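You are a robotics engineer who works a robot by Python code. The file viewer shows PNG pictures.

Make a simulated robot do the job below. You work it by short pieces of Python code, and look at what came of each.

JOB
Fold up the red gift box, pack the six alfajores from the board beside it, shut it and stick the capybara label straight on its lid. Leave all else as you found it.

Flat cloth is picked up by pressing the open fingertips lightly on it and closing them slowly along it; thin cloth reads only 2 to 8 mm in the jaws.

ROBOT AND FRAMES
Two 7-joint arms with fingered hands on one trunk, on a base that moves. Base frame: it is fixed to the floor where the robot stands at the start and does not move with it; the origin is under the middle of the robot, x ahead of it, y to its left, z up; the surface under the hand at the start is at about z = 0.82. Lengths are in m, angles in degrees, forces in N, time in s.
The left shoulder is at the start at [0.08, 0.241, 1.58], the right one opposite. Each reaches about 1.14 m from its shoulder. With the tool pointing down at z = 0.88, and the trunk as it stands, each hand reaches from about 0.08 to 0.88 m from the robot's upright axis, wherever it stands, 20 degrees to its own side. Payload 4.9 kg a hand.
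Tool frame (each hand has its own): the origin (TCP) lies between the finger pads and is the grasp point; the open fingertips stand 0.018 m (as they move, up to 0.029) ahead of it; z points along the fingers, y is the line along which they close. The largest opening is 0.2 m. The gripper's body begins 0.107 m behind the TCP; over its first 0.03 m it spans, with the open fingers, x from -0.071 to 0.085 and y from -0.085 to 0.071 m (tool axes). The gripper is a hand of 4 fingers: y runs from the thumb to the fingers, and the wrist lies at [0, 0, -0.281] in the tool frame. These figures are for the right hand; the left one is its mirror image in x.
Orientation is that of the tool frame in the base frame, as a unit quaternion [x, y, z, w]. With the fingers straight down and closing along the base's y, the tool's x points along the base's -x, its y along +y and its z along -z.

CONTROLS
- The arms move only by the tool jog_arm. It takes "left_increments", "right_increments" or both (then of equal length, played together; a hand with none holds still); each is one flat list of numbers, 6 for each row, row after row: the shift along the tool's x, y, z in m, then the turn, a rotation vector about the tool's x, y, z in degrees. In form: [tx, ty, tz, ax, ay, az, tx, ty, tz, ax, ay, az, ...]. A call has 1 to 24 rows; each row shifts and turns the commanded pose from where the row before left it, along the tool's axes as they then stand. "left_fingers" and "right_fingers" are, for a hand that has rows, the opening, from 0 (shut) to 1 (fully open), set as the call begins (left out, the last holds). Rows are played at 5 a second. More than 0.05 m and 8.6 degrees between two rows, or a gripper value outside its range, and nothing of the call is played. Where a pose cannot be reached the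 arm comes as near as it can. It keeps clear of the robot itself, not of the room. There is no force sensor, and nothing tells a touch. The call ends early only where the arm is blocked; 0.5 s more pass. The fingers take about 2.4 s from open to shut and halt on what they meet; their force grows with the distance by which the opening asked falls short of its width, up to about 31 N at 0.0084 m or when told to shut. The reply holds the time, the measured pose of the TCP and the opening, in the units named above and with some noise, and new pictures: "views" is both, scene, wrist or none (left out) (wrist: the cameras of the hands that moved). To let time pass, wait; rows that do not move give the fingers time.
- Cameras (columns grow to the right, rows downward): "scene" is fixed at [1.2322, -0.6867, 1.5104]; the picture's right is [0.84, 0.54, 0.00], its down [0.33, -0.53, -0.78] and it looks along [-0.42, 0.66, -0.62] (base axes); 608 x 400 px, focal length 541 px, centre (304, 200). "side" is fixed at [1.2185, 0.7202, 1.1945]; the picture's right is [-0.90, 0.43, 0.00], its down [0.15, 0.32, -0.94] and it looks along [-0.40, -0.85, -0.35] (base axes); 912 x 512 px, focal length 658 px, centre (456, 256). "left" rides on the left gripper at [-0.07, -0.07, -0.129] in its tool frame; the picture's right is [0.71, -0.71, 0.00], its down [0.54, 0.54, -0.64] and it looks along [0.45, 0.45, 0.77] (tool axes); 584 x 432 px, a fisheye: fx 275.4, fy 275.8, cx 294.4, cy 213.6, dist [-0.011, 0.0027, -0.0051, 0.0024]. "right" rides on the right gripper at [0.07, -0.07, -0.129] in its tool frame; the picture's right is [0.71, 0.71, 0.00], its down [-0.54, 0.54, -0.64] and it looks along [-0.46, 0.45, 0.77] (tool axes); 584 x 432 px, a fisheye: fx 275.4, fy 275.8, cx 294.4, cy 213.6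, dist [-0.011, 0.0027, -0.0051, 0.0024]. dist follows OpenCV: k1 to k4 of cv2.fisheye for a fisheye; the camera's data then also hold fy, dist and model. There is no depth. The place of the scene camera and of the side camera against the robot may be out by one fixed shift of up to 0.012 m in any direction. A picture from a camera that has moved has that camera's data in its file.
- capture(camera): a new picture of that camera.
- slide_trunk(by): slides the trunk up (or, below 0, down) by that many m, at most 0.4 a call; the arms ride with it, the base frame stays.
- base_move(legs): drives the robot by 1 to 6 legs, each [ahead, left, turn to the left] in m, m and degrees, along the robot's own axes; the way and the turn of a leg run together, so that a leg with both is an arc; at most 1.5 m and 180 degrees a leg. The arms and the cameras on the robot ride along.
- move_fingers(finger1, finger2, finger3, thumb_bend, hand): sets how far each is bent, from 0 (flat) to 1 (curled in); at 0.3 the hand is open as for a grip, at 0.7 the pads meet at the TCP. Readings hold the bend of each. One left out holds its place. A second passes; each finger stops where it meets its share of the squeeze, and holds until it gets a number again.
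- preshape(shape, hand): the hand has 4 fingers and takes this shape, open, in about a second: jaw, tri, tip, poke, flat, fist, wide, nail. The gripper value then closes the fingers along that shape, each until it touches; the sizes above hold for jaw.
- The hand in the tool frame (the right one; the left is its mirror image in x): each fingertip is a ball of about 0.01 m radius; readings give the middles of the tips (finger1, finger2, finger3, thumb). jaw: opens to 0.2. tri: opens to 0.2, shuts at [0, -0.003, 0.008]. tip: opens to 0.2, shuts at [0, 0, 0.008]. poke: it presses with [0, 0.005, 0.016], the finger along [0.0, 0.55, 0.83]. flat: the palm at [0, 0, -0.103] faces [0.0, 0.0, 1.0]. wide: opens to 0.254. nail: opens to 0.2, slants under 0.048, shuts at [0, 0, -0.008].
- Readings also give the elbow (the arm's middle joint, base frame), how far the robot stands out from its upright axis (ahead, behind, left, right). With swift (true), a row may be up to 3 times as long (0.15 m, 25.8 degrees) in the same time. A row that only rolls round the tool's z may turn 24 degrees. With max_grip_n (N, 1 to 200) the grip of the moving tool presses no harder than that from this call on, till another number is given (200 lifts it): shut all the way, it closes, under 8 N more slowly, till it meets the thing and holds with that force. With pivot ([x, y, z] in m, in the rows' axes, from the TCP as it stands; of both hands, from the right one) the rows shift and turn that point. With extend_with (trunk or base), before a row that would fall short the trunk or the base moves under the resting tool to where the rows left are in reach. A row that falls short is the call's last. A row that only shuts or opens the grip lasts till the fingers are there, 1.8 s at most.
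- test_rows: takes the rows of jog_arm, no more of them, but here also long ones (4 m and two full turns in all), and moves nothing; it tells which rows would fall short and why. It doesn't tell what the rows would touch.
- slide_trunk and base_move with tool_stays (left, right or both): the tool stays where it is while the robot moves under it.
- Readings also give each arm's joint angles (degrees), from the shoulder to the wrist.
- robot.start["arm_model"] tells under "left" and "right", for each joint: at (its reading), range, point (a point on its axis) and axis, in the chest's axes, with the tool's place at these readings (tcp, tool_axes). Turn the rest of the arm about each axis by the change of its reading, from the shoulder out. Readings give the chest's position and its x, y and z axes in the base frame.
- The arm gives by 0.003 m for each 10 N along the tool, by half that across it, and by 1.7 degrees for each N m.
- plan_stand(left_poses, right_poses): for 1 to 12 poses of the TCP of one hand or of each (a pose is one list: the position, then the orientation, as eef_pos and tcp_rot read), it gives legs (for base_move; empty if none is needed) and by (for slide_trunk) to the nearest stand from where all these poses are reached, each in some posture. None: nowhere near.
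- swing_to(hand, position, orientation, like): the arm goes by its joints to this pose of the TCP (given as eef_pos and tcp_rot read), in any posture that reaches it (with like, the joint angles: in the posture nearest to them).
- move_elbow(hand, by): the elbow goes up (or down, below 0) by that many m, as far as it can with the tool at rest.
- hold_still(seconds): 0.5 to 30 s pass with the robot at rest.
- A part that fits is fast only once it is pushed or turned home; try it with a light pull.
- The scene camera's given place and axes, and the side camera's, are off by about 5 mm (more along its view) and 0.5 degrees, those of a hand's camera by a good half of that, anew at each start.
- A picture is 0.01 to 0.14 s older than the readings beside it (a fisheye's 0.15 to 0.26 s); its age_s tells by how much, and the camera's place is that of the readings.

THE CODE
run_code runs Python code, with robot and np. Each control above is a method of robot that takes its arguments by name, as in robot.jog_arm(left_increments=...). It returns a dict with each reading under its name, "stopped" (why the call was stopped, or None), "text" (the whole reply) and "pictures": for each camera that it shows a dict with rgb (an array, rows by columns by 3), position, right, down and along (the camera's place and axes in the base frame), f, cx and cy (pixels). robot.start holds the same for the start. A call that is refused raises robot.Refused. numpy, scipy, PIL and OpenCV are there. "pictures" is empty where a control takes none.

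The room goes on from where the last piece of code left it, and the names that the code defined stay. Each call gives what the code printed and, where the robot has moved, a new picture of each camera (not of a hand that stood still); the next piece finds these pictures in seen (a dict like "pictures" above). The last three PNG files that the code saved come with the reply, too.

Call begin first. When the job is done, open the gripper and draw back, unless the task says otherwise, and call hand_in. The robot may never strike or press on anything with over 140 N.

Request:
begin()

```text
The code runs in /workdir/runs/start0.
time: 0.0
left_eef_pos: [0.7113, 0.2773, 1.0597]
left_tcp_rot: [-0.001, 1.0, 0.0, -0.001]
left_finger_gap: 0.2
left_shape: jaw
left_bend: [0.3, 0.3, 0.3, 0.3]
left_fingertips: [[-0.1091, -0.0004, 0.0076], [0.0, 0.1098, 0.0081], [0.1104, 0.0001, 0.0073], [0.0004, -0.1104, 0.0076]]
left_joint angles: [-5.8, 27.0, 12.5, 89.5, -6.3, -115.7, 81.8]
left_elbow: [0.3205, 0.2271, 1.1993]
right_eef_pos: [0.7291, -0.2315, 1.1204]
right_tcp_rot: [-0.001, 1.0, 0.001, -0.001]
right_finger_gap: 0.1997
right_shape: jaw
right_bend: [0.3, 0.3, 0.3, 0.3]
right_fingertips: [[0.1086, -0.0006, 0.0082], [-0.0003, 0.109, 0.0082], [-0.1093, -0.0001, 0.0085], [-0.0001, -0.1107, 0.0078]]
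right_joint angles: [30.7, 40.2, -47.9, 90.2, 32.0, -115.7, -65.3]
right_elbow: [0.3621, -0.3748, 1.2561]
trunk travel left (down, up): [-0.598, 0.242]
robot x, y, heading: [-0.0003, -0.0051, -0.2]
stands out: [0.849, 0.3, 0.397, 0.457]
chest position: [0.0086, -0.0002, 1.5797]
chest axes: [[1.0, 0.0, -0.0049], [0.0, 1.0, 0.0004], [0.0049, -0.0004, 1.0]]
at 0 s; pictures: scene, right, left, side
```

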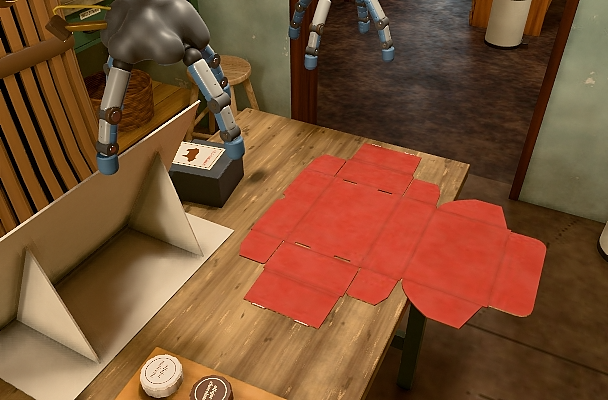

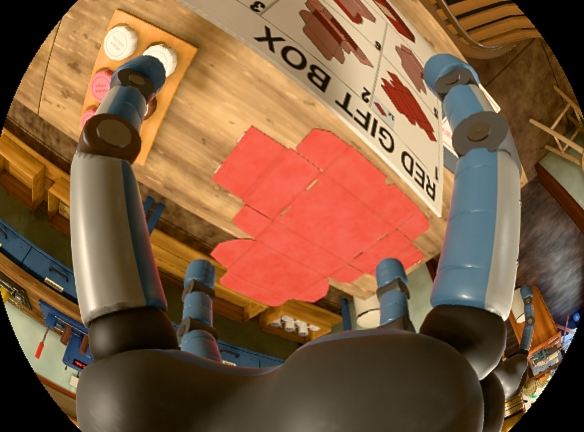

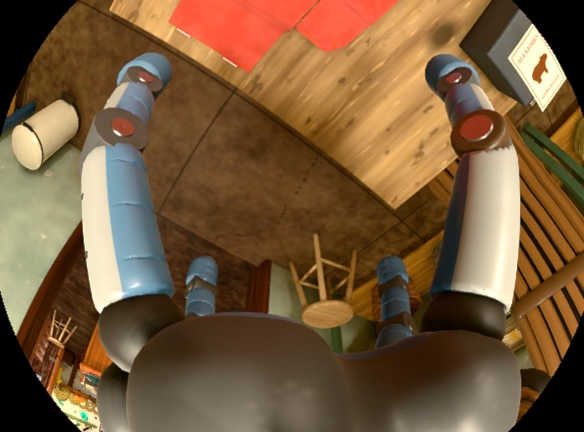

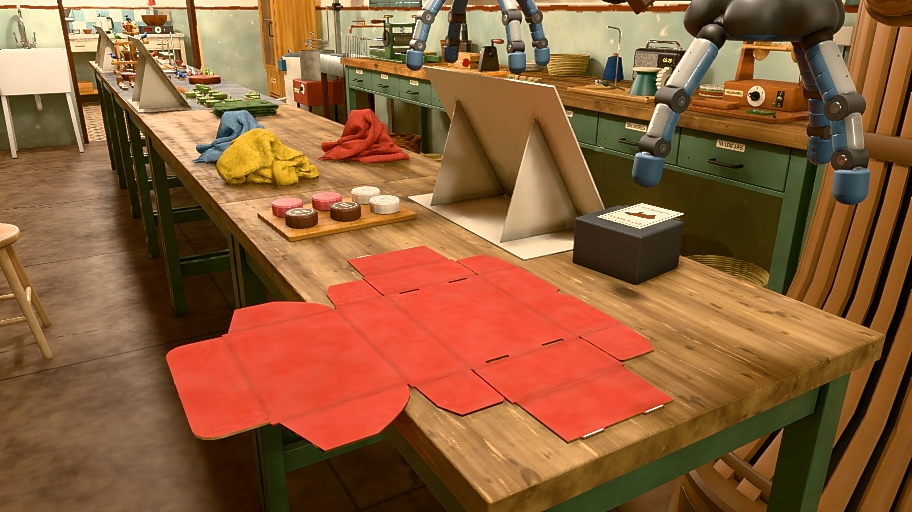

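```python
import numpy as np, cv2, json, time
from PIL import Image
print(robot.start.keys())
print(robot.start['arm_model'])
for k,p in robot.start['pictures'].items():
    print(k,{a:(b if a!='rgb' else b.shape) for a,b in p.items()})
def sv(name,img,s=2):
    im=Image.fromarray(img)
    if s!=1: im=im.resize((int(im.width*s),int(im.height*s)),Image.LANCZOS)
    im.save(name)
P=robot.start['pictures']
sv('a.png',P['scene']['rgb'],2.5)
sv('b.png',P['side']['rgb'],1.8)
sv('c.png',P['right']['rgb'][::-1,::-1],2.5)
```

```text
dict_keys(['stopped', 'text', 'time', 'left_eef_pos', 'left_tcp_rot', 'left_finger_gap', 'left_shape', 'left_bend', 'left_fingertips', 'left_joint angles', 'left_elbow', 'right_eef_pos', 'right_tcp_rot', 'right_finger_gap', 'right_shape', 'right_bend', 'right_fingertips', 'right_joint angles', 'right_elbow', 'trunk travel left (down, up)', 'robot x, y, heading', 'stands out', 'chest position', 'chest axes', 'pictures', 'arm_model'])
{'left': {'at': [-5.76, 27.02, 12.55, 89.55, -6.25, -115.65, 81.8], 'range': [[-107.0, 107.0], [-66.0, 124.0], [-147.0, 147.0], [2.0, 147.0], [-164.0, 164.0], [-115.0, 115.0], [-172.0, 172.0]], 'point': [[0.0718, 0.2415, 0.1107], [0.0723, 0.2415, 0.0004], [0.1335, 0.2353, -0.1188], [0.313, 0.2263, -0.3785], [0.449, 0.2414, -0.3572], [0.6983, 0.2775, -0.2335], [0.699, 0.2774, -0.3035]], 'axis': [[-0.0049, 0.0004, 1.0], [-0.1004, -0.9949, -0.0001], [-0.4563, 0.0459, 0.8887], [0.0941, -0.9906, 0.0995], [-0.8884, -0.1286, -0.4406], [0.1424, -0.9898, 0.0017], [-0.0087, 0.0005, 1.0]], 'slides': [False, False, False, False, False, False, False], 'tcp': [0.7008, 0.2773, -0.5142], 'tool_axes': [[-1.0, 0.0001, -0.0087], [0.0001, 1.0, -0.0005], [0.0087, -0.0005, -1.0]]}, 'right': {'at': [30.72, 40.19, -47.88, 90.24, 32.01, -115.65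, -65.27], 'range': [[-107.0, 107.0], [-66.0, 124.0], [-147.0, 147.0], [2.0, 147.0], [-164.0, 164.0], [-115.0, 115.0], [-172.0, 172.0]], 'point': [[0.0718, -0.2403, 0.1109], [0.0723, -0.2404, 0.0006], [0.1472, -0.2846, -0.1015], [0.3559, -0.3724, -0.3217], [0.4868, -0.3361, -0.295], [0.7156, -0.2302, -0.1715], [0.7162, -0.2302, -0.2415]], 'axis': [[0.0049, -0.0004, -1.0], [-0.5108, -0.8597, -0.0022], [0.5585, -0.3299, -0.7611], [0.1421, -0.8659, 0.4797], [0.8149, 0.3774, 0.4398], [0.4184, -0.9083, 0.0042], [0.0087, -0.0006, -1.0]], 'slides': [False, False, False, False, False, False, False], 'tcp': [0.718, -0.2303, -0.4522], 'tool_axes': [[-1.0, 0.0, -0.0087], [0.0, 1.0, -0.0006], [0.0087, -0.0006, -1.0]]}}
scene {'position': array([ 1.2322, -0.6867,  1.5104]), 'right': array([0.8437, 0.5368, 0.    ]), 'down': array([ 0.3342, -0.5253, -0.7826]), 'along': array([-0.4201,  0.6603, -0.6225]), 'f': 541.3, 'cx': 304.0, 'cy': 200.0, 'age_s': 0.015, 'rgb': (400, 608, 3)}
right {'position': array([ 0.6598, -0.3016,  1.2504]), 'right': array([-0.7072,  0.707 ,  0.0009]), 'down': array([0.542 , 0.5413, 0.6428]), 'along': array([ 0.454 ,  0.4551, -0.766 ]), 'f': 275.4, 'cx': 294.4, 'cy': 213.6, 'fy': 275.8, 'dist': array([-0.011 ,  0.0027, -0.0051,  0.0024]), 'model': 'fisheye', 'age_s': 0.159, 'rgb': (432, 584, 3)}
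left {'position': array([0.7817, 0.2067, 1.189 ]), 'right': array([-0.7069, -0.7073, -0.0008]), 'down': array([-0.5428,  0.5418,  0.6417]), 'along': array([-0.4535,  0.4541, -0.7669]), 'f': 275.4, 'cx': 294.4, 'cy': 213.6, 'fy': 275.8, 'dist': array([-0.011 ,  0.0027, -0.0051,  0.0024]), 'model': 'fisheye', 'age_s': 0.192, 'rgb': (432, 584, 3)}
side {'position': array([1.2185, 0.7202, 1.1945]), 'right': array([-0.9043,  0.4268,  0.    ]), 'down': array([ 0.1492,  0.3162, -0.9369]), 'along': array([-0.3999, -0.8472, -0.3496]), 'f': 658.0, 'cx': 456.0, 'cy': 256.0, 'age_s': 0.021, 'rgb': (512, 912, 3)}
at 0 s; pictures: a.png, b.png, c.png
```

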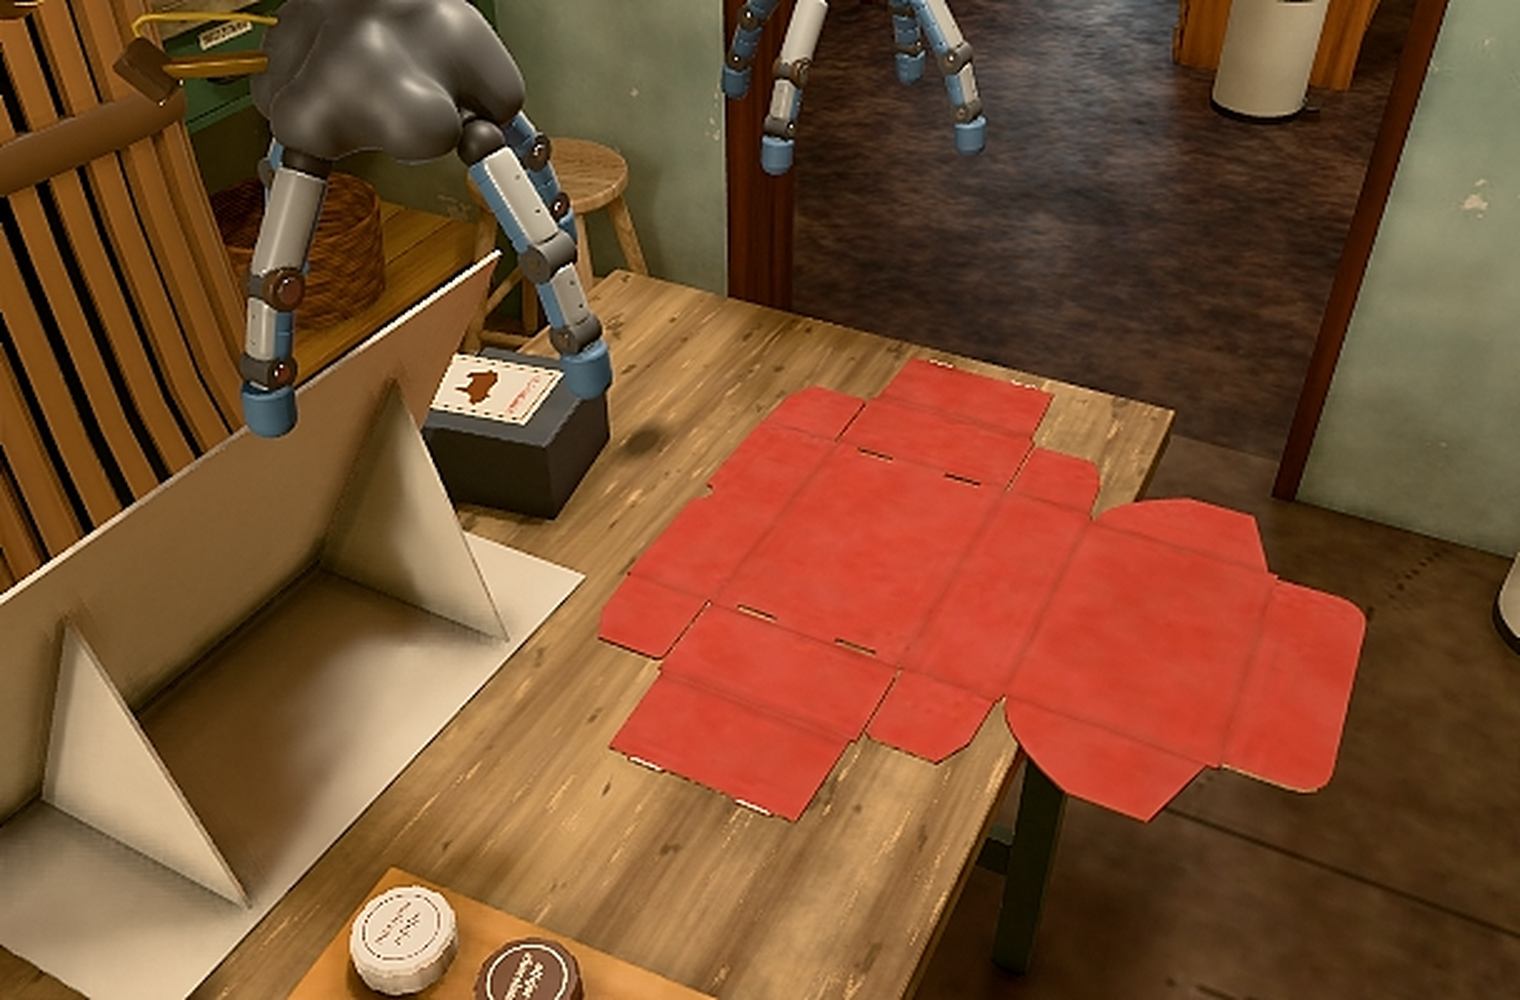

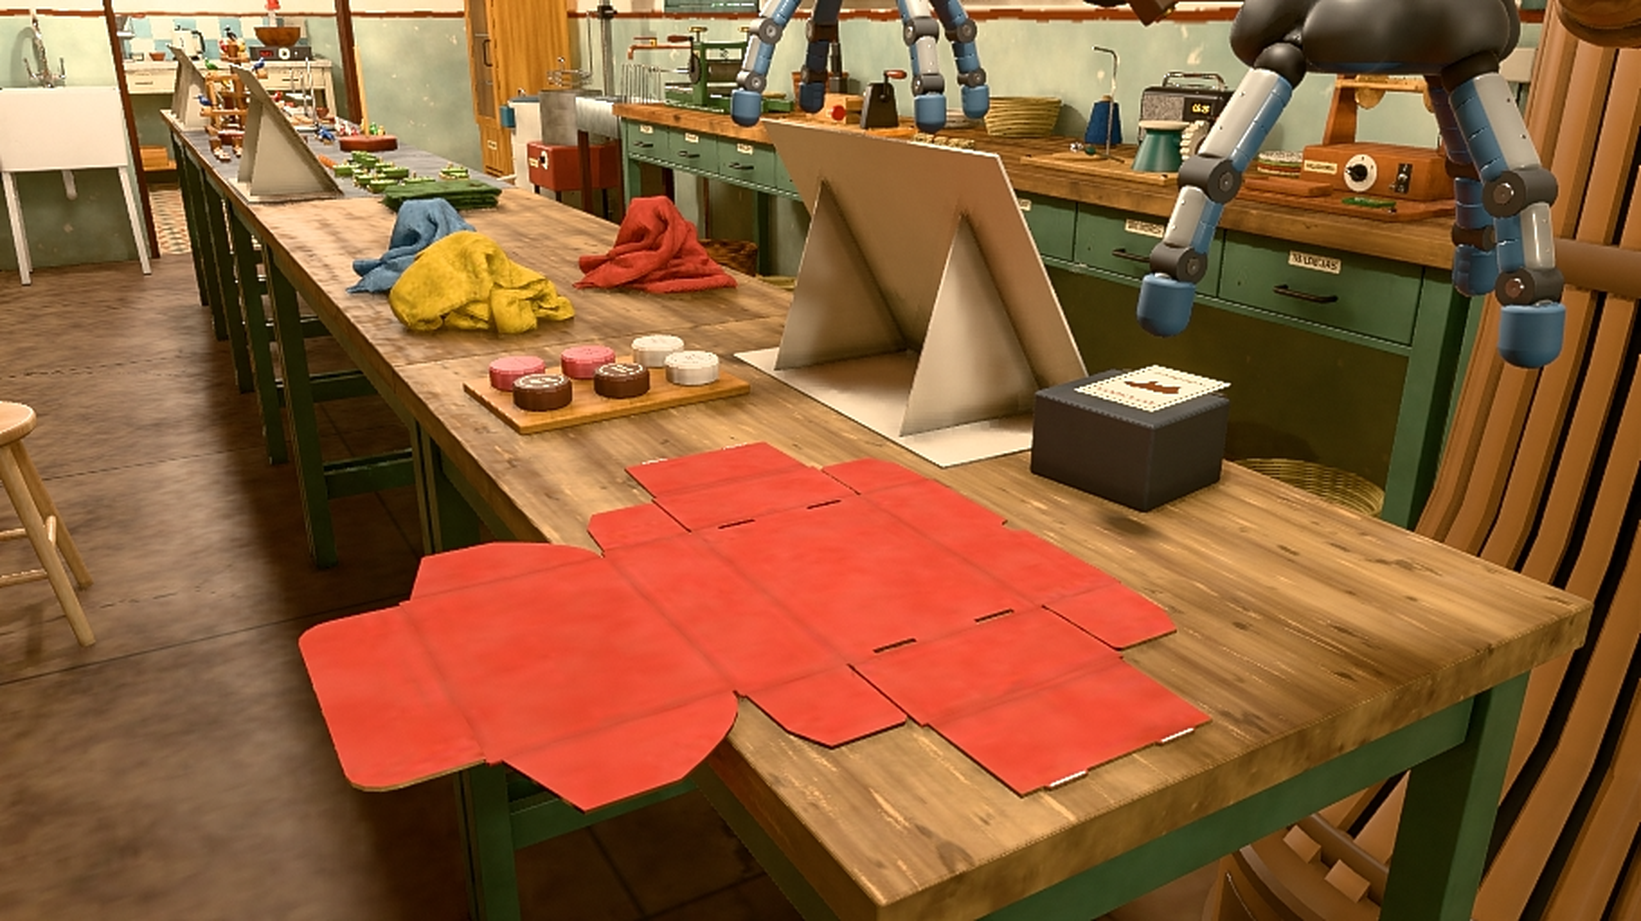

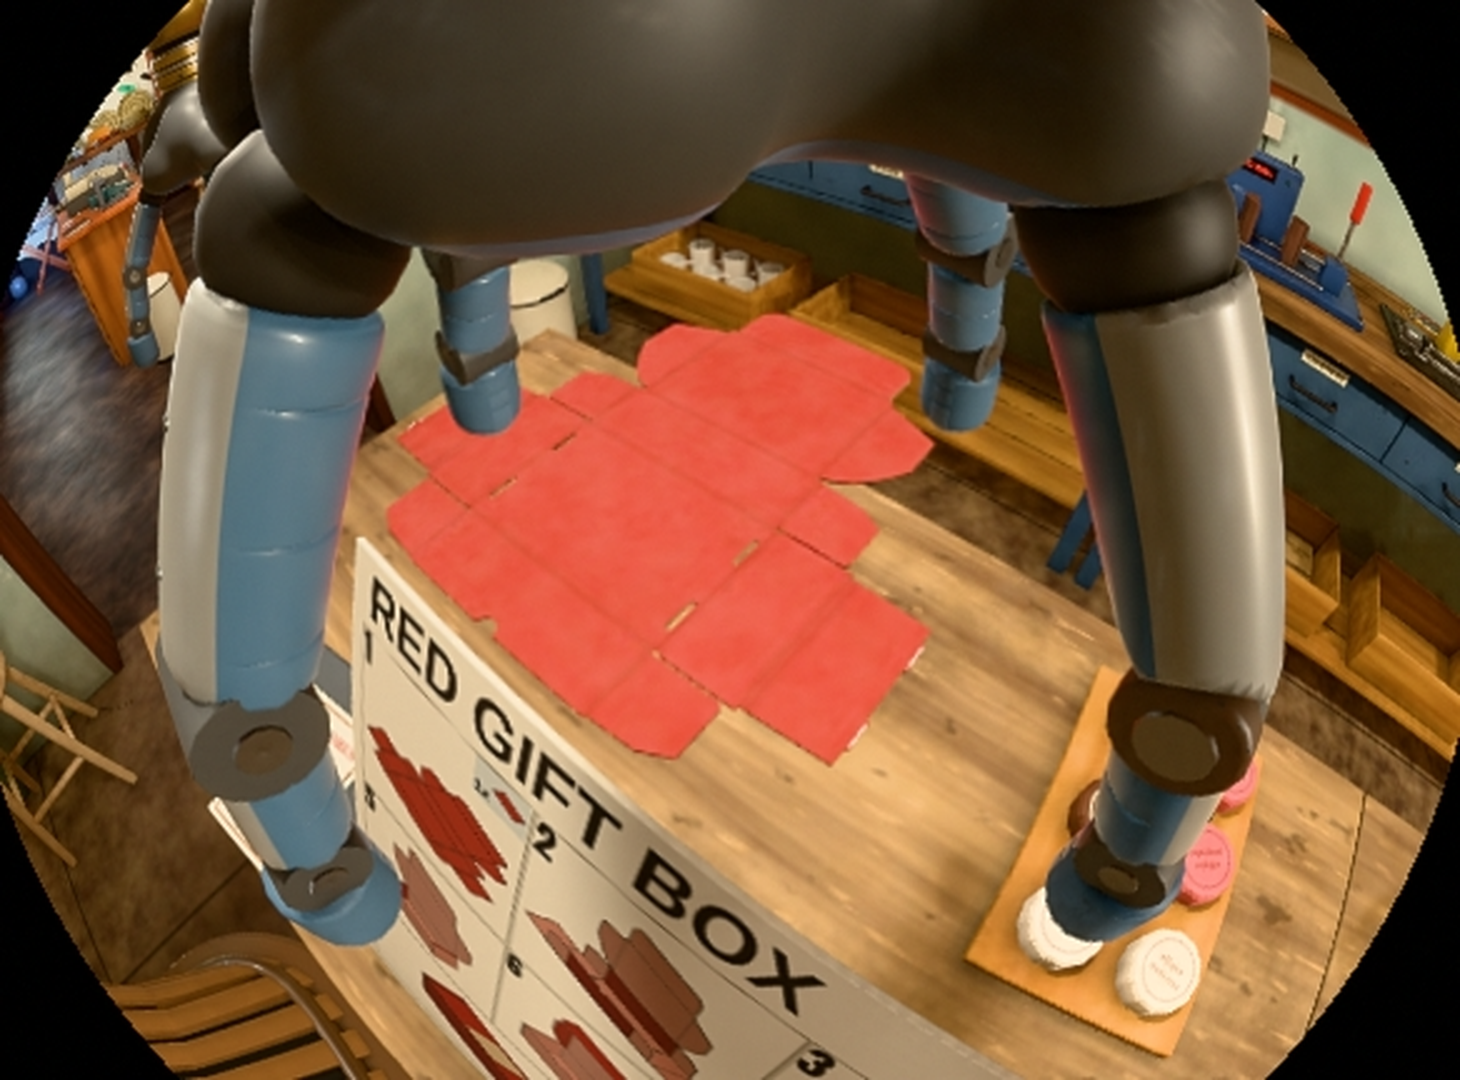

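```python
open('/workdir/lib.py','w').write('''
import numpy as np, cv2
from PIL import Image, ImageDraw
from scipy.spatial.transform import Rotation as Rot, Slerp
A=lambda *a: np.array(a[0] if len(a)==1 else a,float)
def unit(v):
    v=np.array(v,float); return v/np.linalg.norm(v)
def sv(name,img,s=2,crop=None,grid=None):
    if crop is not None:
        x0,y0,x1,y1=crop; img=img[y0:y1,x0:x1]
    else: x0=y0=0
    im=Image.fromarray(np.ascontiguousarray(img))
    if s!=1: im=im.resize((int(im.width*s),int(im.height*s)),Image.BICUBIC)
    if grid:
        d=ImageDraw.Draw(im)
        for u in range((x0//grid+1)*grid,x0+img.shape[1],grid):
            X=(u-x0+.5)*s; d.line([(X,0),(X,8)],fill=(0,255,255)); d.text((X+2,8),str(u),fill=(0,255,255))
        for v in range((y0//grid+1)*grid,y0+img.shape[0],grid):
            Y=(v-y0+.5)*s; d.line([(0,Y),(8,Y)],fill=(0,255,255)); d.text((10,Y-4),str(v),fill=(0,255,255))
    im.save(name); return im
def camR(p): return np.array([p['right'],p['down'],p['along']]).T
def ray(p,u,v):
    if p.get('model')=='fisheye':
        x=(u-p['cx'])/p['f']; y=(v-p['cy'])/p['fy']; td=np.hypot(x,y); k=p['dist']; t=td
        for i in range(20): t=td/(1+k[0]*t**2+k[1]*t**4+k[2]*t**6+k[3]*t**8)
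        d=A(np.sin(t)*x/max(td,1e-9),np.sin(t)*y/max(td,1e-9),np.cos(t))
    else: d=unit([(u-p['cx'])/p['f'],(v-p['cy'])/p['f'],1])
    return unit(camR(p)@d)
def proj(p,X):
    X=np.array(X,float); c=(X-p['position'])@camR(p)
    if p.get('model')=='fisheye':
        r=np.hypot(c[...,0],c[...,1]); t=np.arctan2(r,c[...,2]); k=p['dist']
        td=t*(1+k[0]*t**2+k[1]*t**4+k[2]*t**6+k[3]*t**8); r=np.maximum(r,1e-9)
        return np.stack([p['cx']+p['f']*td*c[...,0]/r,p['cy']+p['fy']*td*c[...,1]/r],-1)
    return np.stack([p['cx']+p['f']*c[...,0]/c[...,2],p['cy']+p['f']*c[...,1]/c[...,2]],-1)
def onz(p,u,v,z):
    d=ray(p,u,v); return p['position']+d*(z-p['position'][2])/d[2]
def onplane(p,u,v,o,n):
    d=ray(p,u,v); n=A(n); return p['position']+d*((A(o)-p['position'])@n)/(d@n)
def tri(*obs):
    M=np.zeros((3,3)); b=np.zeros(3); L=[]
    for p,u,v in obs:
        d=ray(p,u,v); Q=np.eye(3)-np.outer(d,d); M+=Q; b+=Q@p['position']; L.append((Q,p['position']))
    X=np.linalg.solve(M,b); return X,[round(float(np.linalg.norm(Q@(X-o))),4) for Q,o in L]
def warp(p,o,ex,ey,w,h,res=0.001):
    us=np.arange(int(w/res))*res; vs=np.arange(int(h/res))*res
    X=A(o)+us[None,:,None]*A(ex)+vs[:,None,None]*A(ey)
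    uv=proj(p,X).astype(np.float32)
    return cv2.remap(p['rgb'],uv[...,0],uv[...,1],cv2.INTER_CUBIC)
def topview(p,x0,x1,y0,y1,z,res=0.0005,name=None,step=0.05):
    # up = +x, left = +y
    img=warp(p,[x1,y1,z],[0,-1,0],[-1,0,0],y1-y0,x1-x0,res)
    im=Image.fromarray(img); d=ImageDraw.Draw(im)
    for x in np.arange(np.ceil(x0/step)*step,x1,step):
        for y in np.arange(np.ceil(y0/step)*step,y1,step):
            u=(y1-y)/res; v=(x1-x)/res
            d.line([(u-3,v),(u+3,v)],fill=(0,255,255)); d.line([(u,v-3),(u,v+3)],fill=(0,255,255))
        d.text((2,(x1-x)/res),'%.2f'%x,fill=(0,255,255))
    for y in np.arange(np.ceil(y0/step)*step,y1,step): d.text(((y1-y)/res,2),'%.2f'%y,fill=(0,255,255))
    if name: im.save(name)
    return im
def pin(p,target,up=(0,0,1),f=600,W=900,H=700):
    a=unit(A(target)-p['position']); r=unit(np.cross(a,up)); d=np.cross(a,r)
    u,v=np.meshgrid(np.arange(W)-W/2,np.arange(H)-H/2)
    X=p['position']+a+u[...,None]/f*r+v[...,None]/f*d
    uv=proj(p,X).astype(np.float32)
    return dict(position=p['position'],right=r,down=d,along=a,f=f,cx=W/2,cy=H/2,rgb=cv2.remap(p['rgb'],uv[...,0],uv[...,1],cv2.INTER_CUBIC))
''')
exec(open('/workdir/lib.py').read())
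np.set_printoptions(precision=4,suppress=True,linewidth=160)
P0=robot.start['pictures']
S,D=P0['scene'],P0['side']
def t2(a,b): return tri((S,a[0]/2.5-.5,a[1]/2.5-.5),(D,b[0]/1.8-.5,b[1]/1.8-.5))
print('table far corner',t2((1175,410),(880,905)))
print('table near corner',t2((617,270),(1592,602)))
print('card top left',t2((499,251),(997,155)))
print('card base corner',t2((585,576),(944,466)))
print('blank',t2((797,820),(627,467)),t2((610,745),(763,441)),t2((1051,393),(1024,795)),t2((911,358),(1212,720)))
topview(S,0.4,1.3,-0.5,0.55,0.82,0.0008,'a.png')
topview(D,0.4,1.3,-0.5,0.55,0.82,0.0008,'b.png')
```

```text
table far corner (array([1.0117, 0.3463, 0.8252]), [0.0016, 0.0016])
table near corner (array([0.4331, 0.2895, 0.8217]), [0.0, 0.0])
card top left (array([ 0.6668, -0.1142,  1.0916]), [0.0002, 0.0002])
card base corner (array([ 0.7078, -0.1114,  0.8283]), [0.0003, 0.0003])
blank (array([ 0.9619, -0.2219,  0.8301]), [0.0012, 0.0012]) (array([ 0.8272, -0.2359,  0.8299]), [0.0001, 0.0001]) (array([0.9093, 0.3088, 0.8272]), [0.0018, 0.0018]) (array([0.7742, 0.2953, 0.826 ]), [0.0011, 0.0011])
at 0 s; pictures: a.png, b.png
```

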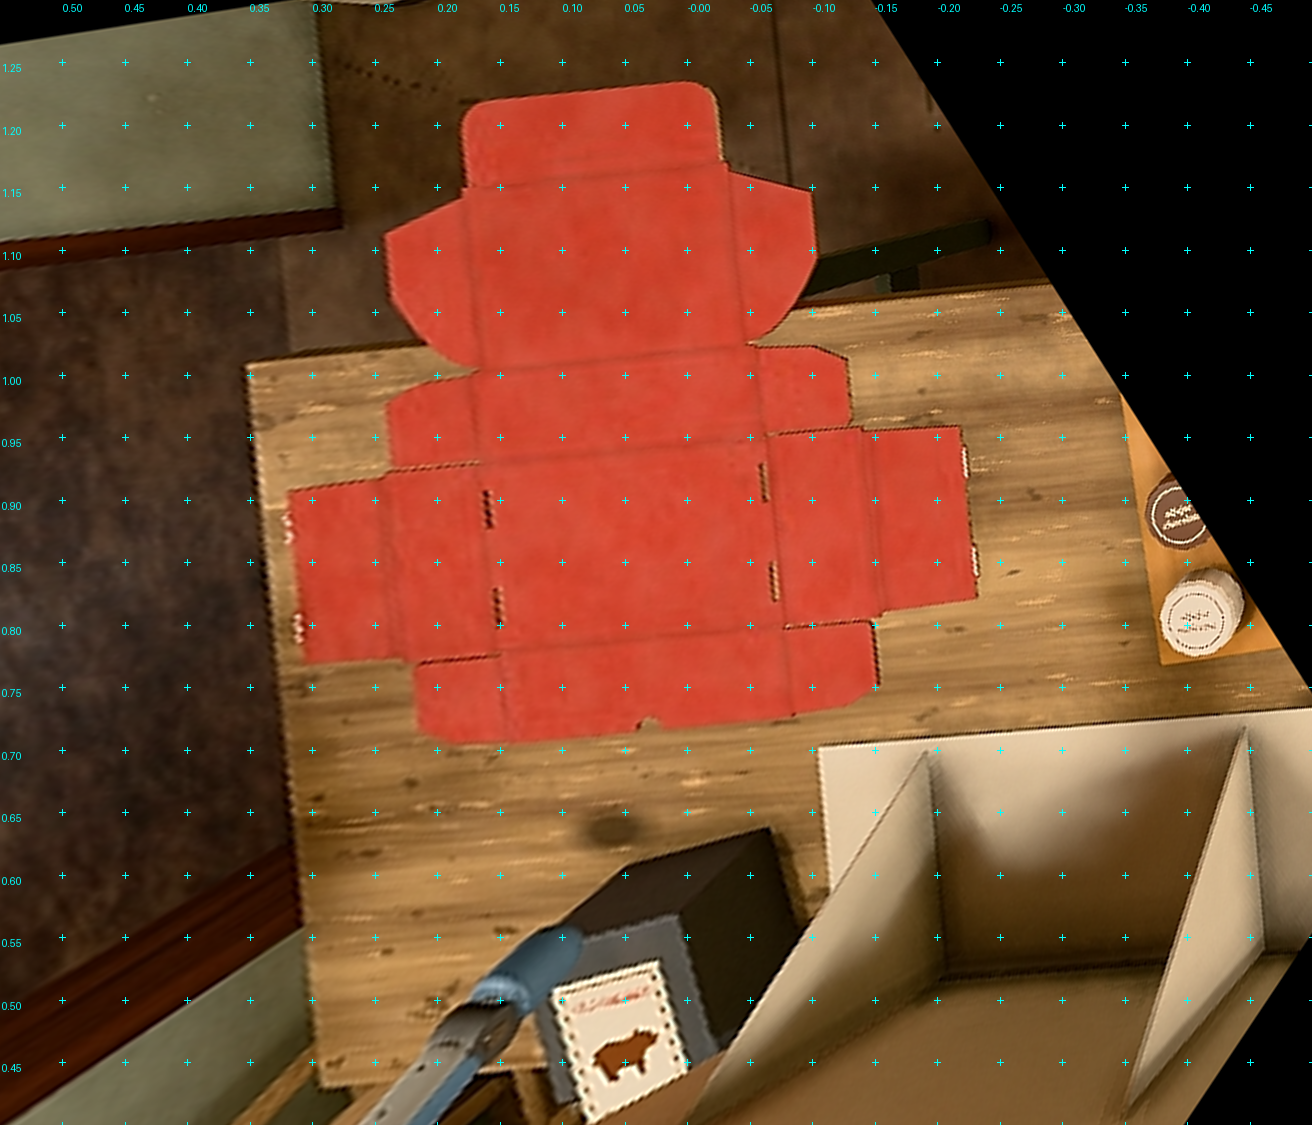

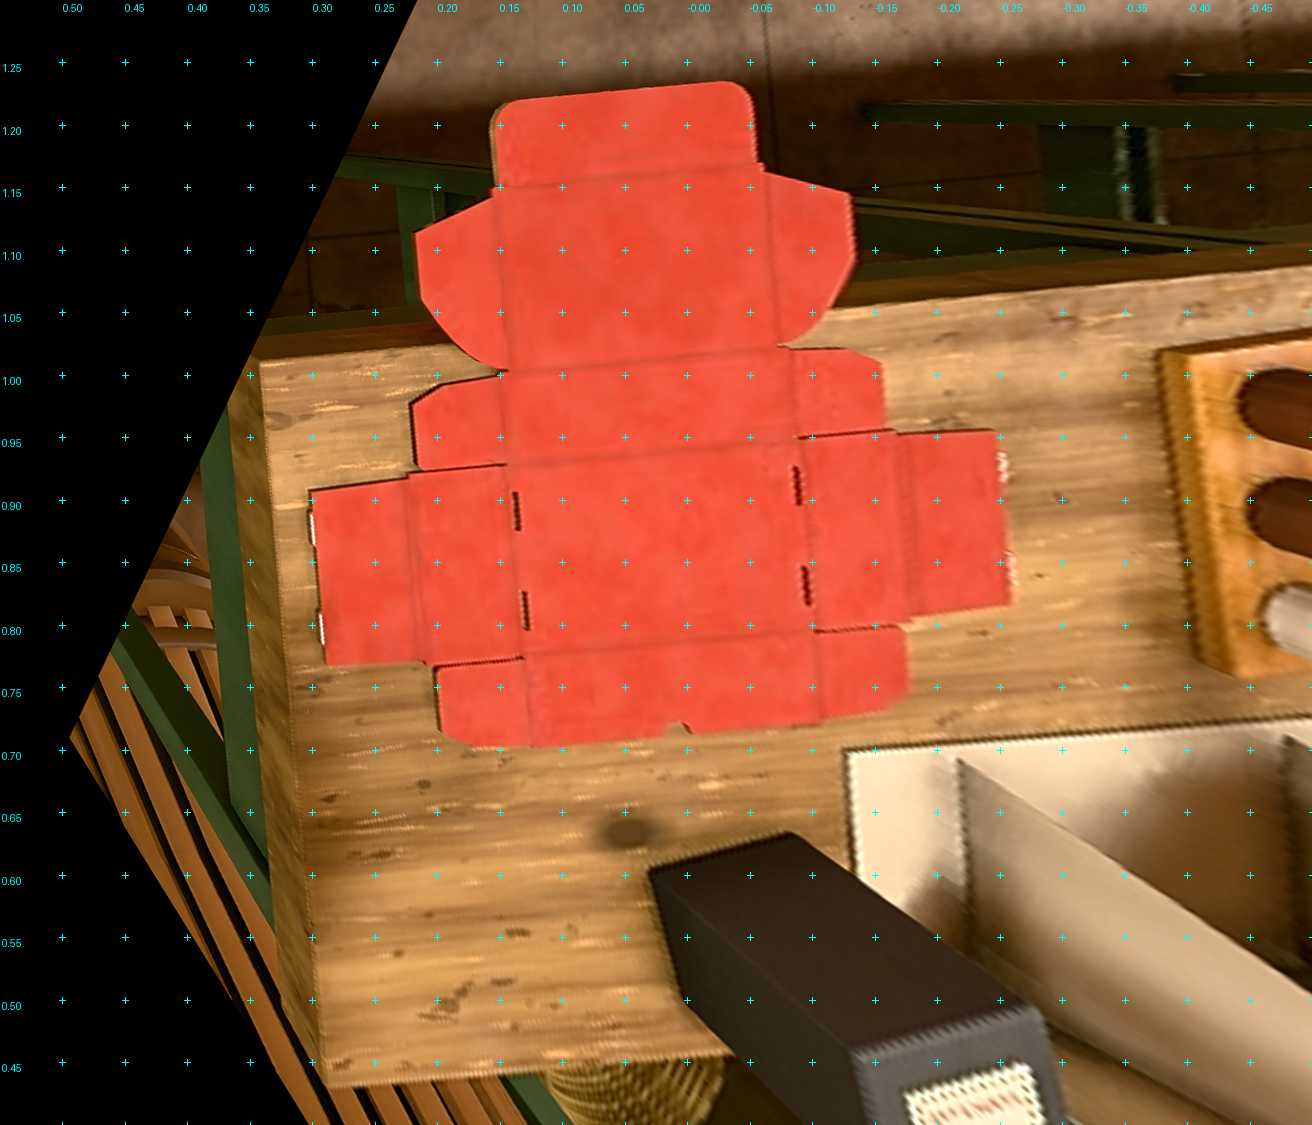

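```python
open('/workdir/lib2.py','w').write('''
ST={}
CMD={}
def upd(r):
    for k,v in r.items():
        if k not in('pictures','text'): ST[k]=v
    return r
def meas(h): return A(ST[h+'_eef_pos']),Rot.from_quat(ST[h+'_tcp_rot']).as_matrix()
def sync(h=None):
    for k in ([h] if h else ['left','right']): CMD[k]=meas(k)
def Rz(a): return Rot.from_euler('z',a,degrees=True).as_matrix()
def Rax(ax,a): return Rot.from_rotvec(unit(ax)*np.radians(a)).as_matrix()
RD=np.diag([-1.,1,-1])
def Rzy(z,y):
    z=unit(z); y=A(y); y=unit(y-(y@z)*z); return np.array([np.cross(y,z),y,z]).T
def rdiff(R0,R1): return np.degrees(Rot.from_matrix(R0.T@R1).magnitude())
def interp(p0,R0,p1,R1,n):
    rv=Rot.from_matrix(R0.T@R1).as_rotvec()
    return [(p0+(p1-p0)*(i+1)/n,R0@Rot.from_rotvec(rv*(i+1)/n).as_matrix()) for i in range(n)]
def rows_of(start,poses):
    p,R=start; out=[]
    for q,Q in poses:
        out+=list(R.T@(q-p))+list(np.degrees(Rot.from_matrix(R.T@Q).as_rotvec())); p,R=q,Q
    return [float(x) for x in out]
def nsteps(a,b,v,w): return max(1,int(np.ceil(max(np.linalg.norm(b[0]-a[0])/v,rdiff(a[1],b[1])/w)-1e-6)))
def dense(ways,v=0.03,w=6):
    # ways: dict hand-> list of (p,R), equal length
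    hs=list(ways); cur={h:CMD[h] for h in hs}; out={h:[] for h in hs}
    for i in range(len(ways[hs[0]])):
        tg={h:(A(ways[h][i][0]) if ways[h][i][0] is not None else cur[h][0],ways[h][i][1] if ways[h][i][1] is not None else cur[h][1]) for h in hs}
        n=max(nsteps(cur[h],tg[h],v,w) for h in hs)
        for h in hs: out[h]+=interp(*cur[h],*tg[h],n); cur[h]=tg[h]
    return out
class Halt(Exception): pass
def play(ways,v=0.03,w=6,fingers=None,quiet=False,tol=0.012,**kw):
    d=dense(ways,v,w); hs=list(d); n=len(d[hs[0]])
    for i in range(0,n,24):
        args=dict(kw)
        for h in hs:
            args[h+'_increments']=rows_of(CMD[h],d[h][i:i+24])
            if fingers and h in fingers and i==0: args[h+'_fingers']=fingers[h]
        r=upd(robot.jog_arm(**args))
        for h in hs: CMD[h]=d[h][i:i+24][-1]
        bad=bool(r['stopped']) or any(np.linalg.norm(meas(h)[0]-CMD[h][0])>tol for h in hs)
        if bad:
            print('STOP',r['stopped']); print(r['text'][:600])
            for h in hs: rep(h)
            raise Halt()
    if not quiet:
        for h in hs: rep(h)
    return r
def rep(h):
    p,R=meas(h); print(h,'t',ST['time'],'p',p,'err mm',np.round((p-CMD[h][0])*1000,1),'rot %.1f'%rdiff(R,CMD[h][1]),'gap',ST[h+'_finger_gap'],'q',ST[h+'_joint angles'])
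def go(h,p=None,R=None,f=None,**kw): return play({h:[(p,R)]},fingers=None if f is None else {h:f},**kw)
def rel(h,d,**kw): return go(h,CMD[h][0]+A(d),**kw)
def test(h,ways):
    w=[(A(p),R) for p,R in ways]
    r=robot.test_rows(**{h+'_increments':rows_of(CMD[h],w)}); print(r['text']); return r
def cap(c):
    r=robot.capture(camera=c); return r['pictures'][c]
def trunk(by,**kw):
    r=upd(robot.slide_trunk(by=by,**kw)); sync(); print('trunk',ST['trunk travel left (down, up)'],r['stopped']); return r
def tips(h):
    p,R=meas(h); return p+A(ST[h+'_fingertips'])@R.T
def quat(R): return [float(x) for x in Rot.from_matrix(R).as_quat()]
''')
exec(open('/workdir/lib2.py').read())
upd(robot.start); sync()
trunk(0.15)
rep('left');rep('right')
Rv=Rax([0,1,0],-15)@Rz(-45)@RD
test('right',[([0.6,-0.3,1.27],Rz(-20)@RD),([0.45,-0.33,1.2],Rv),([0.45,-0.33,1.05],Rv)])
```

```text
trunk [-0.748, 0.092] None
left t 2.4 p [0.7117 0.2758 1.2094] err mm [0. 0. 0.] rot 0.0 gap 0.2 q [-5.9, 27.1, 12.7, 89.6, -6.4, -115.7, 81.7]
right t 2.4 p [ 0.7284 -0.2312  1.2699] err mm [0. 0. 0.] rot 0.0 gap 0.1997 q [30.7, 40.1, -47.7, 90.3, 32.0, -115.8, -65.3]
every row is in reach
right fingertips at the last pose, as now bent (base frame): [[0.377, -0.252, 1.023], [0.526, -0.252, 1.064], [0.526, -0.407, 1.064], [0.376, -0.407, 1.024]]
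at 2 s; pictures: scene, right, left, side
```

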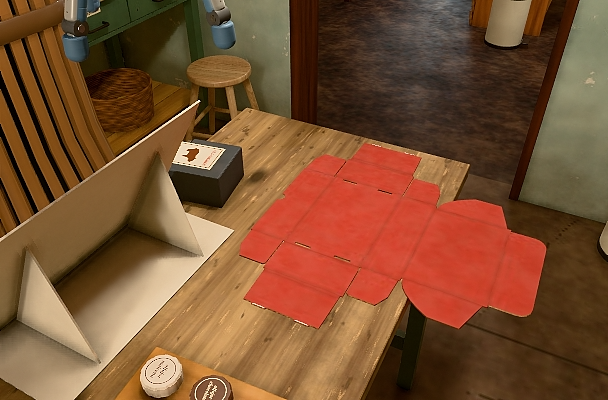

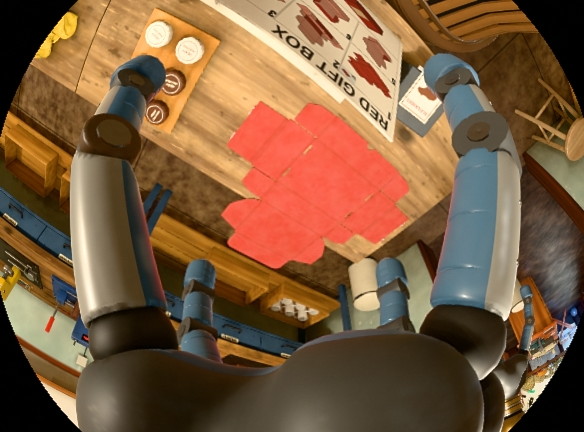

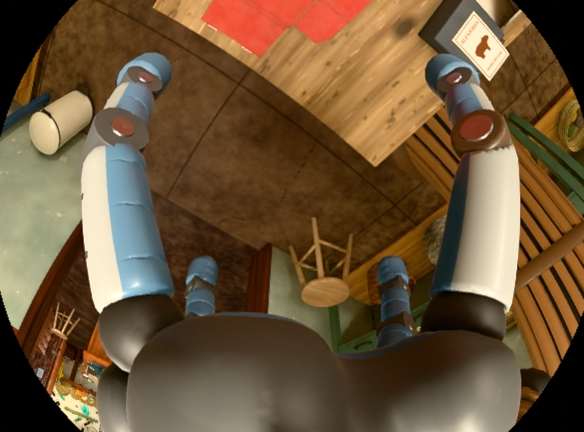

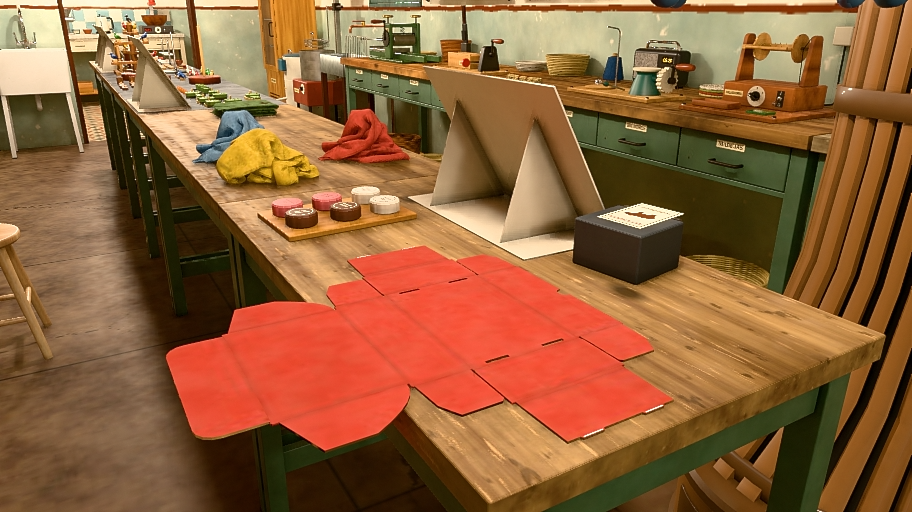

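```python
play({'right':[([0.6,-0.3,1.27],Rz(-20)@RD),([0.45,-0.33,1.2],Rv),([0.45,-0.33,1.03],Rv)]})
robot.hold_still(seconds=0.5)
c=cap('right'); c1=c
pp=pin(c,[0.6,-0.33,0.96],f=800,W=1400,H=1000); sv('a.png',pp['rgb'],1)
```

```text
right t 6.9 p [ 0.4534 -0.3323  1.0317] err mm [ 3.4 -2.3  1.7] rot 0.2 gap 0.1997 q [94.2, 54.5, -135.8, 116.3, 23.9, -64.4, 4.6]
at 7 s; pictures: scene, right, side, a.png
```

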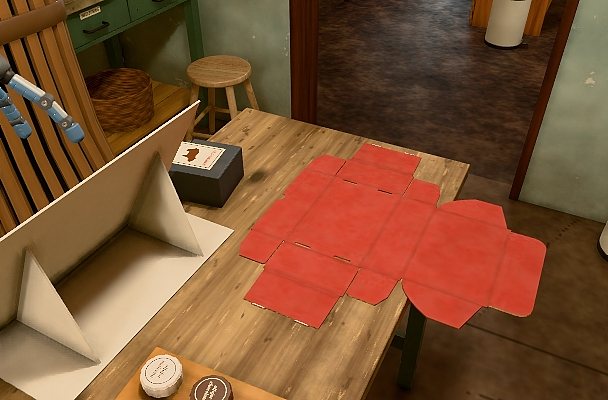

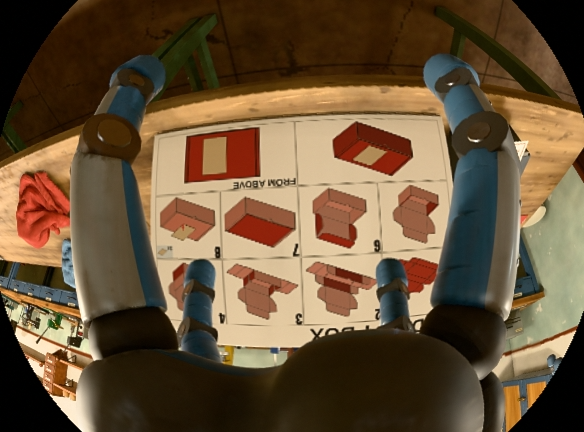

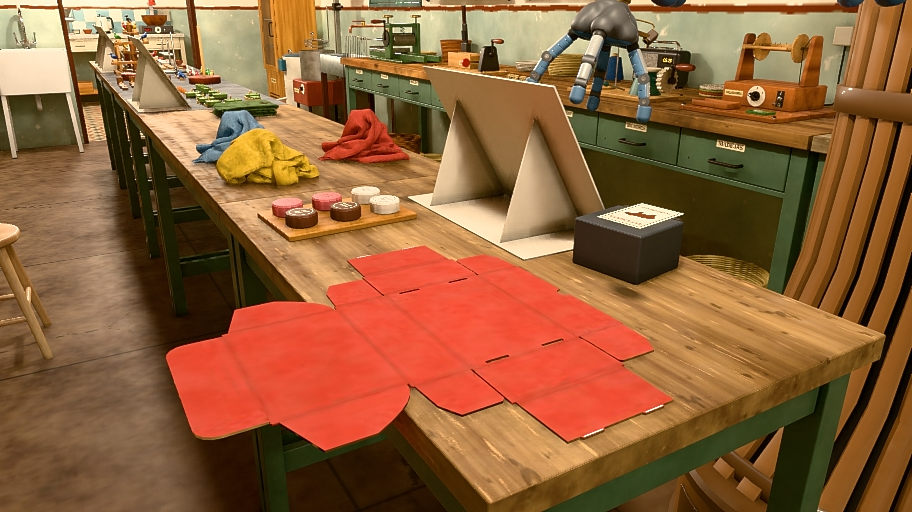

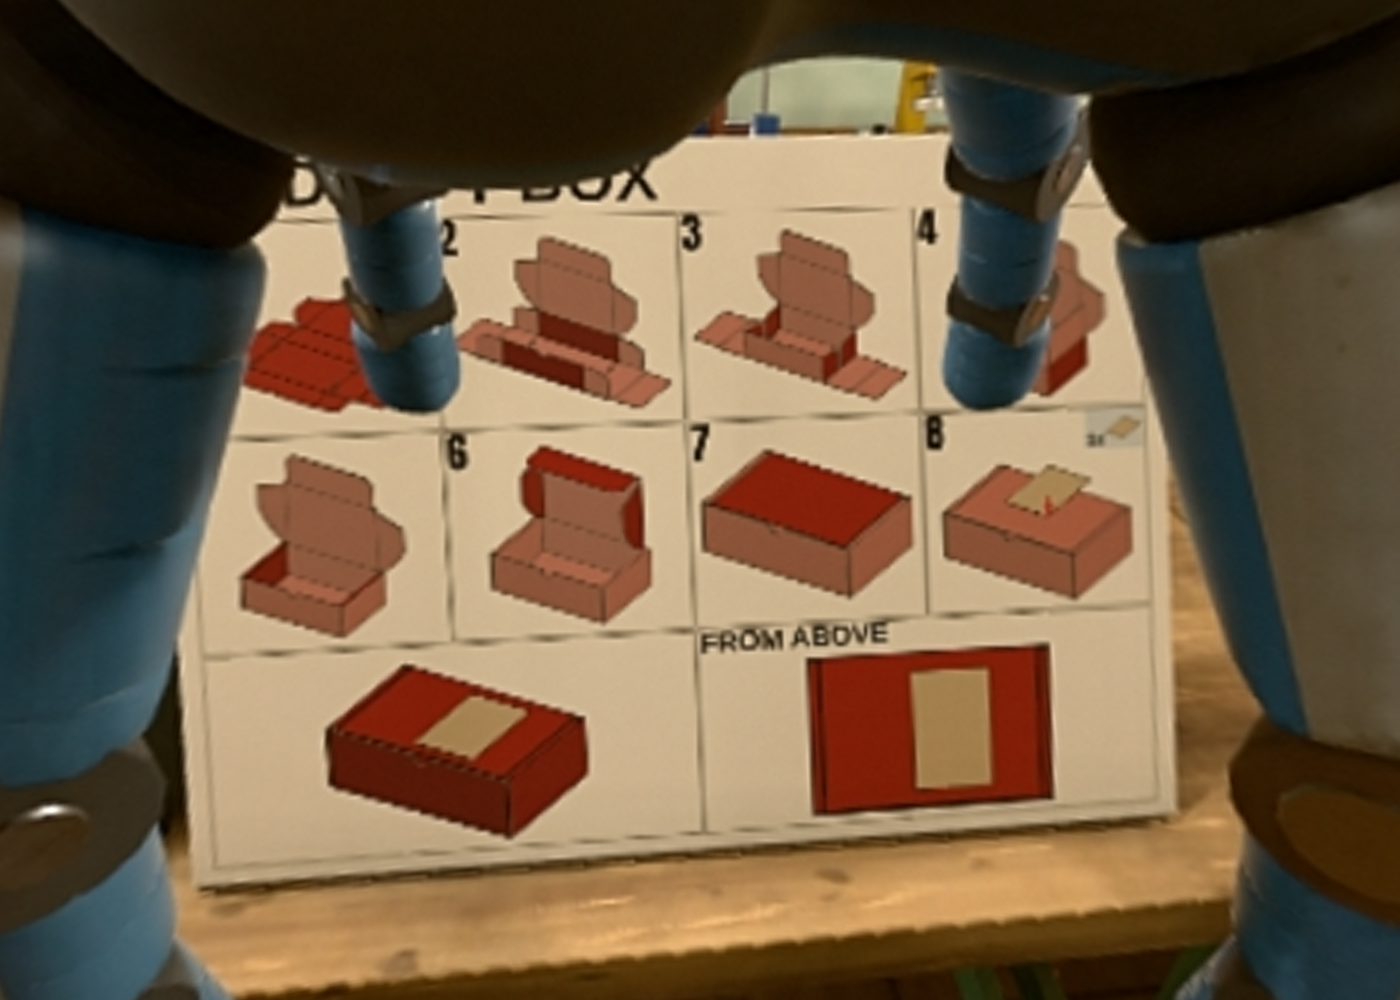

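```python
bl=onz(pp,196,890,0.827); br=onz(pp,1176,815,0.827); print(bl,br)
tl=A(0.6668,-0.1142,1.0916)
ex=unit(br-bl); ey=(bl-tl); ey=ey-(ey@ex)*ex; Hc=np.linalg.norm(ey); ey=unit(ey); nc=np.cross(ey,ex); print(ex,ey,Hc,nc,np.linalg.norm(br-bl))
o=bl-ey*Hc
Rv2=Rz(5)@Rax([0,1,0],-28)@Rz(-45)@RD
def campos(h,p,R): return A(p)+R@A(0.07 if h=='right' else -0.07,-0.07,-0.129)
ims=[]
for (a,b) in [(0.11,0.11),(0.31,0.11)]:
    tgt=o+a*ex+b*ey
    cp=tgt+0.26*nc
    p=cp-Rv2@A(0.07,-0.07,-0.129)
    tp=p+A(ST['right_fingertips'])@Rv2.T
    print(p,(tp-o)@nc)
    go('right',p,Rv2); robot.hold_still(seconds=0.5); c=cap('right'); ims.append(c)
for c,n in zip(ims,'ab'):
    sv(n+'.png',warp(c,o,ex,ey,0.46,0.33,0.0003),1)
```

```text
[ 0.5143 -0.1266  0.827 ] [ 0.5514 -0.5406  0.827 ]
[ 0.0892 -0.996   0.    ] [-0.4985 -0.0447 -0.8657] 0.3056331977986496 [-0.8623 -0.0773  0.5005] 0.41569528777318426
[ 0.5449 -0.2346  1.0591] [0.1319 0.0501 0.0502 0.1331]
right t 9.6 p [ 0.5456 -0.2364  1.0597] err mm [ 0.7 -1.8  0.6] rot 0.1 gap 0.1997 q [86.1, 45.9, -130.7, 114.6, 11.3, -63.2, 6.5]
[ 0.5627 -0.4338  1.0591] [0.1319 0.0501 0.0502 0.1331]
right t 12.1 p [ 0.5625 -0.4351  1.0594] err mm [-0.2 -1.3  0.3] rot 0.1 gap 0.1997 q [91.3, 62.1, -128.6, 106.4, 29.0, -43.2, -4.4]
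at 13 s; pictures: scene, right, side, a.png, b.png
```

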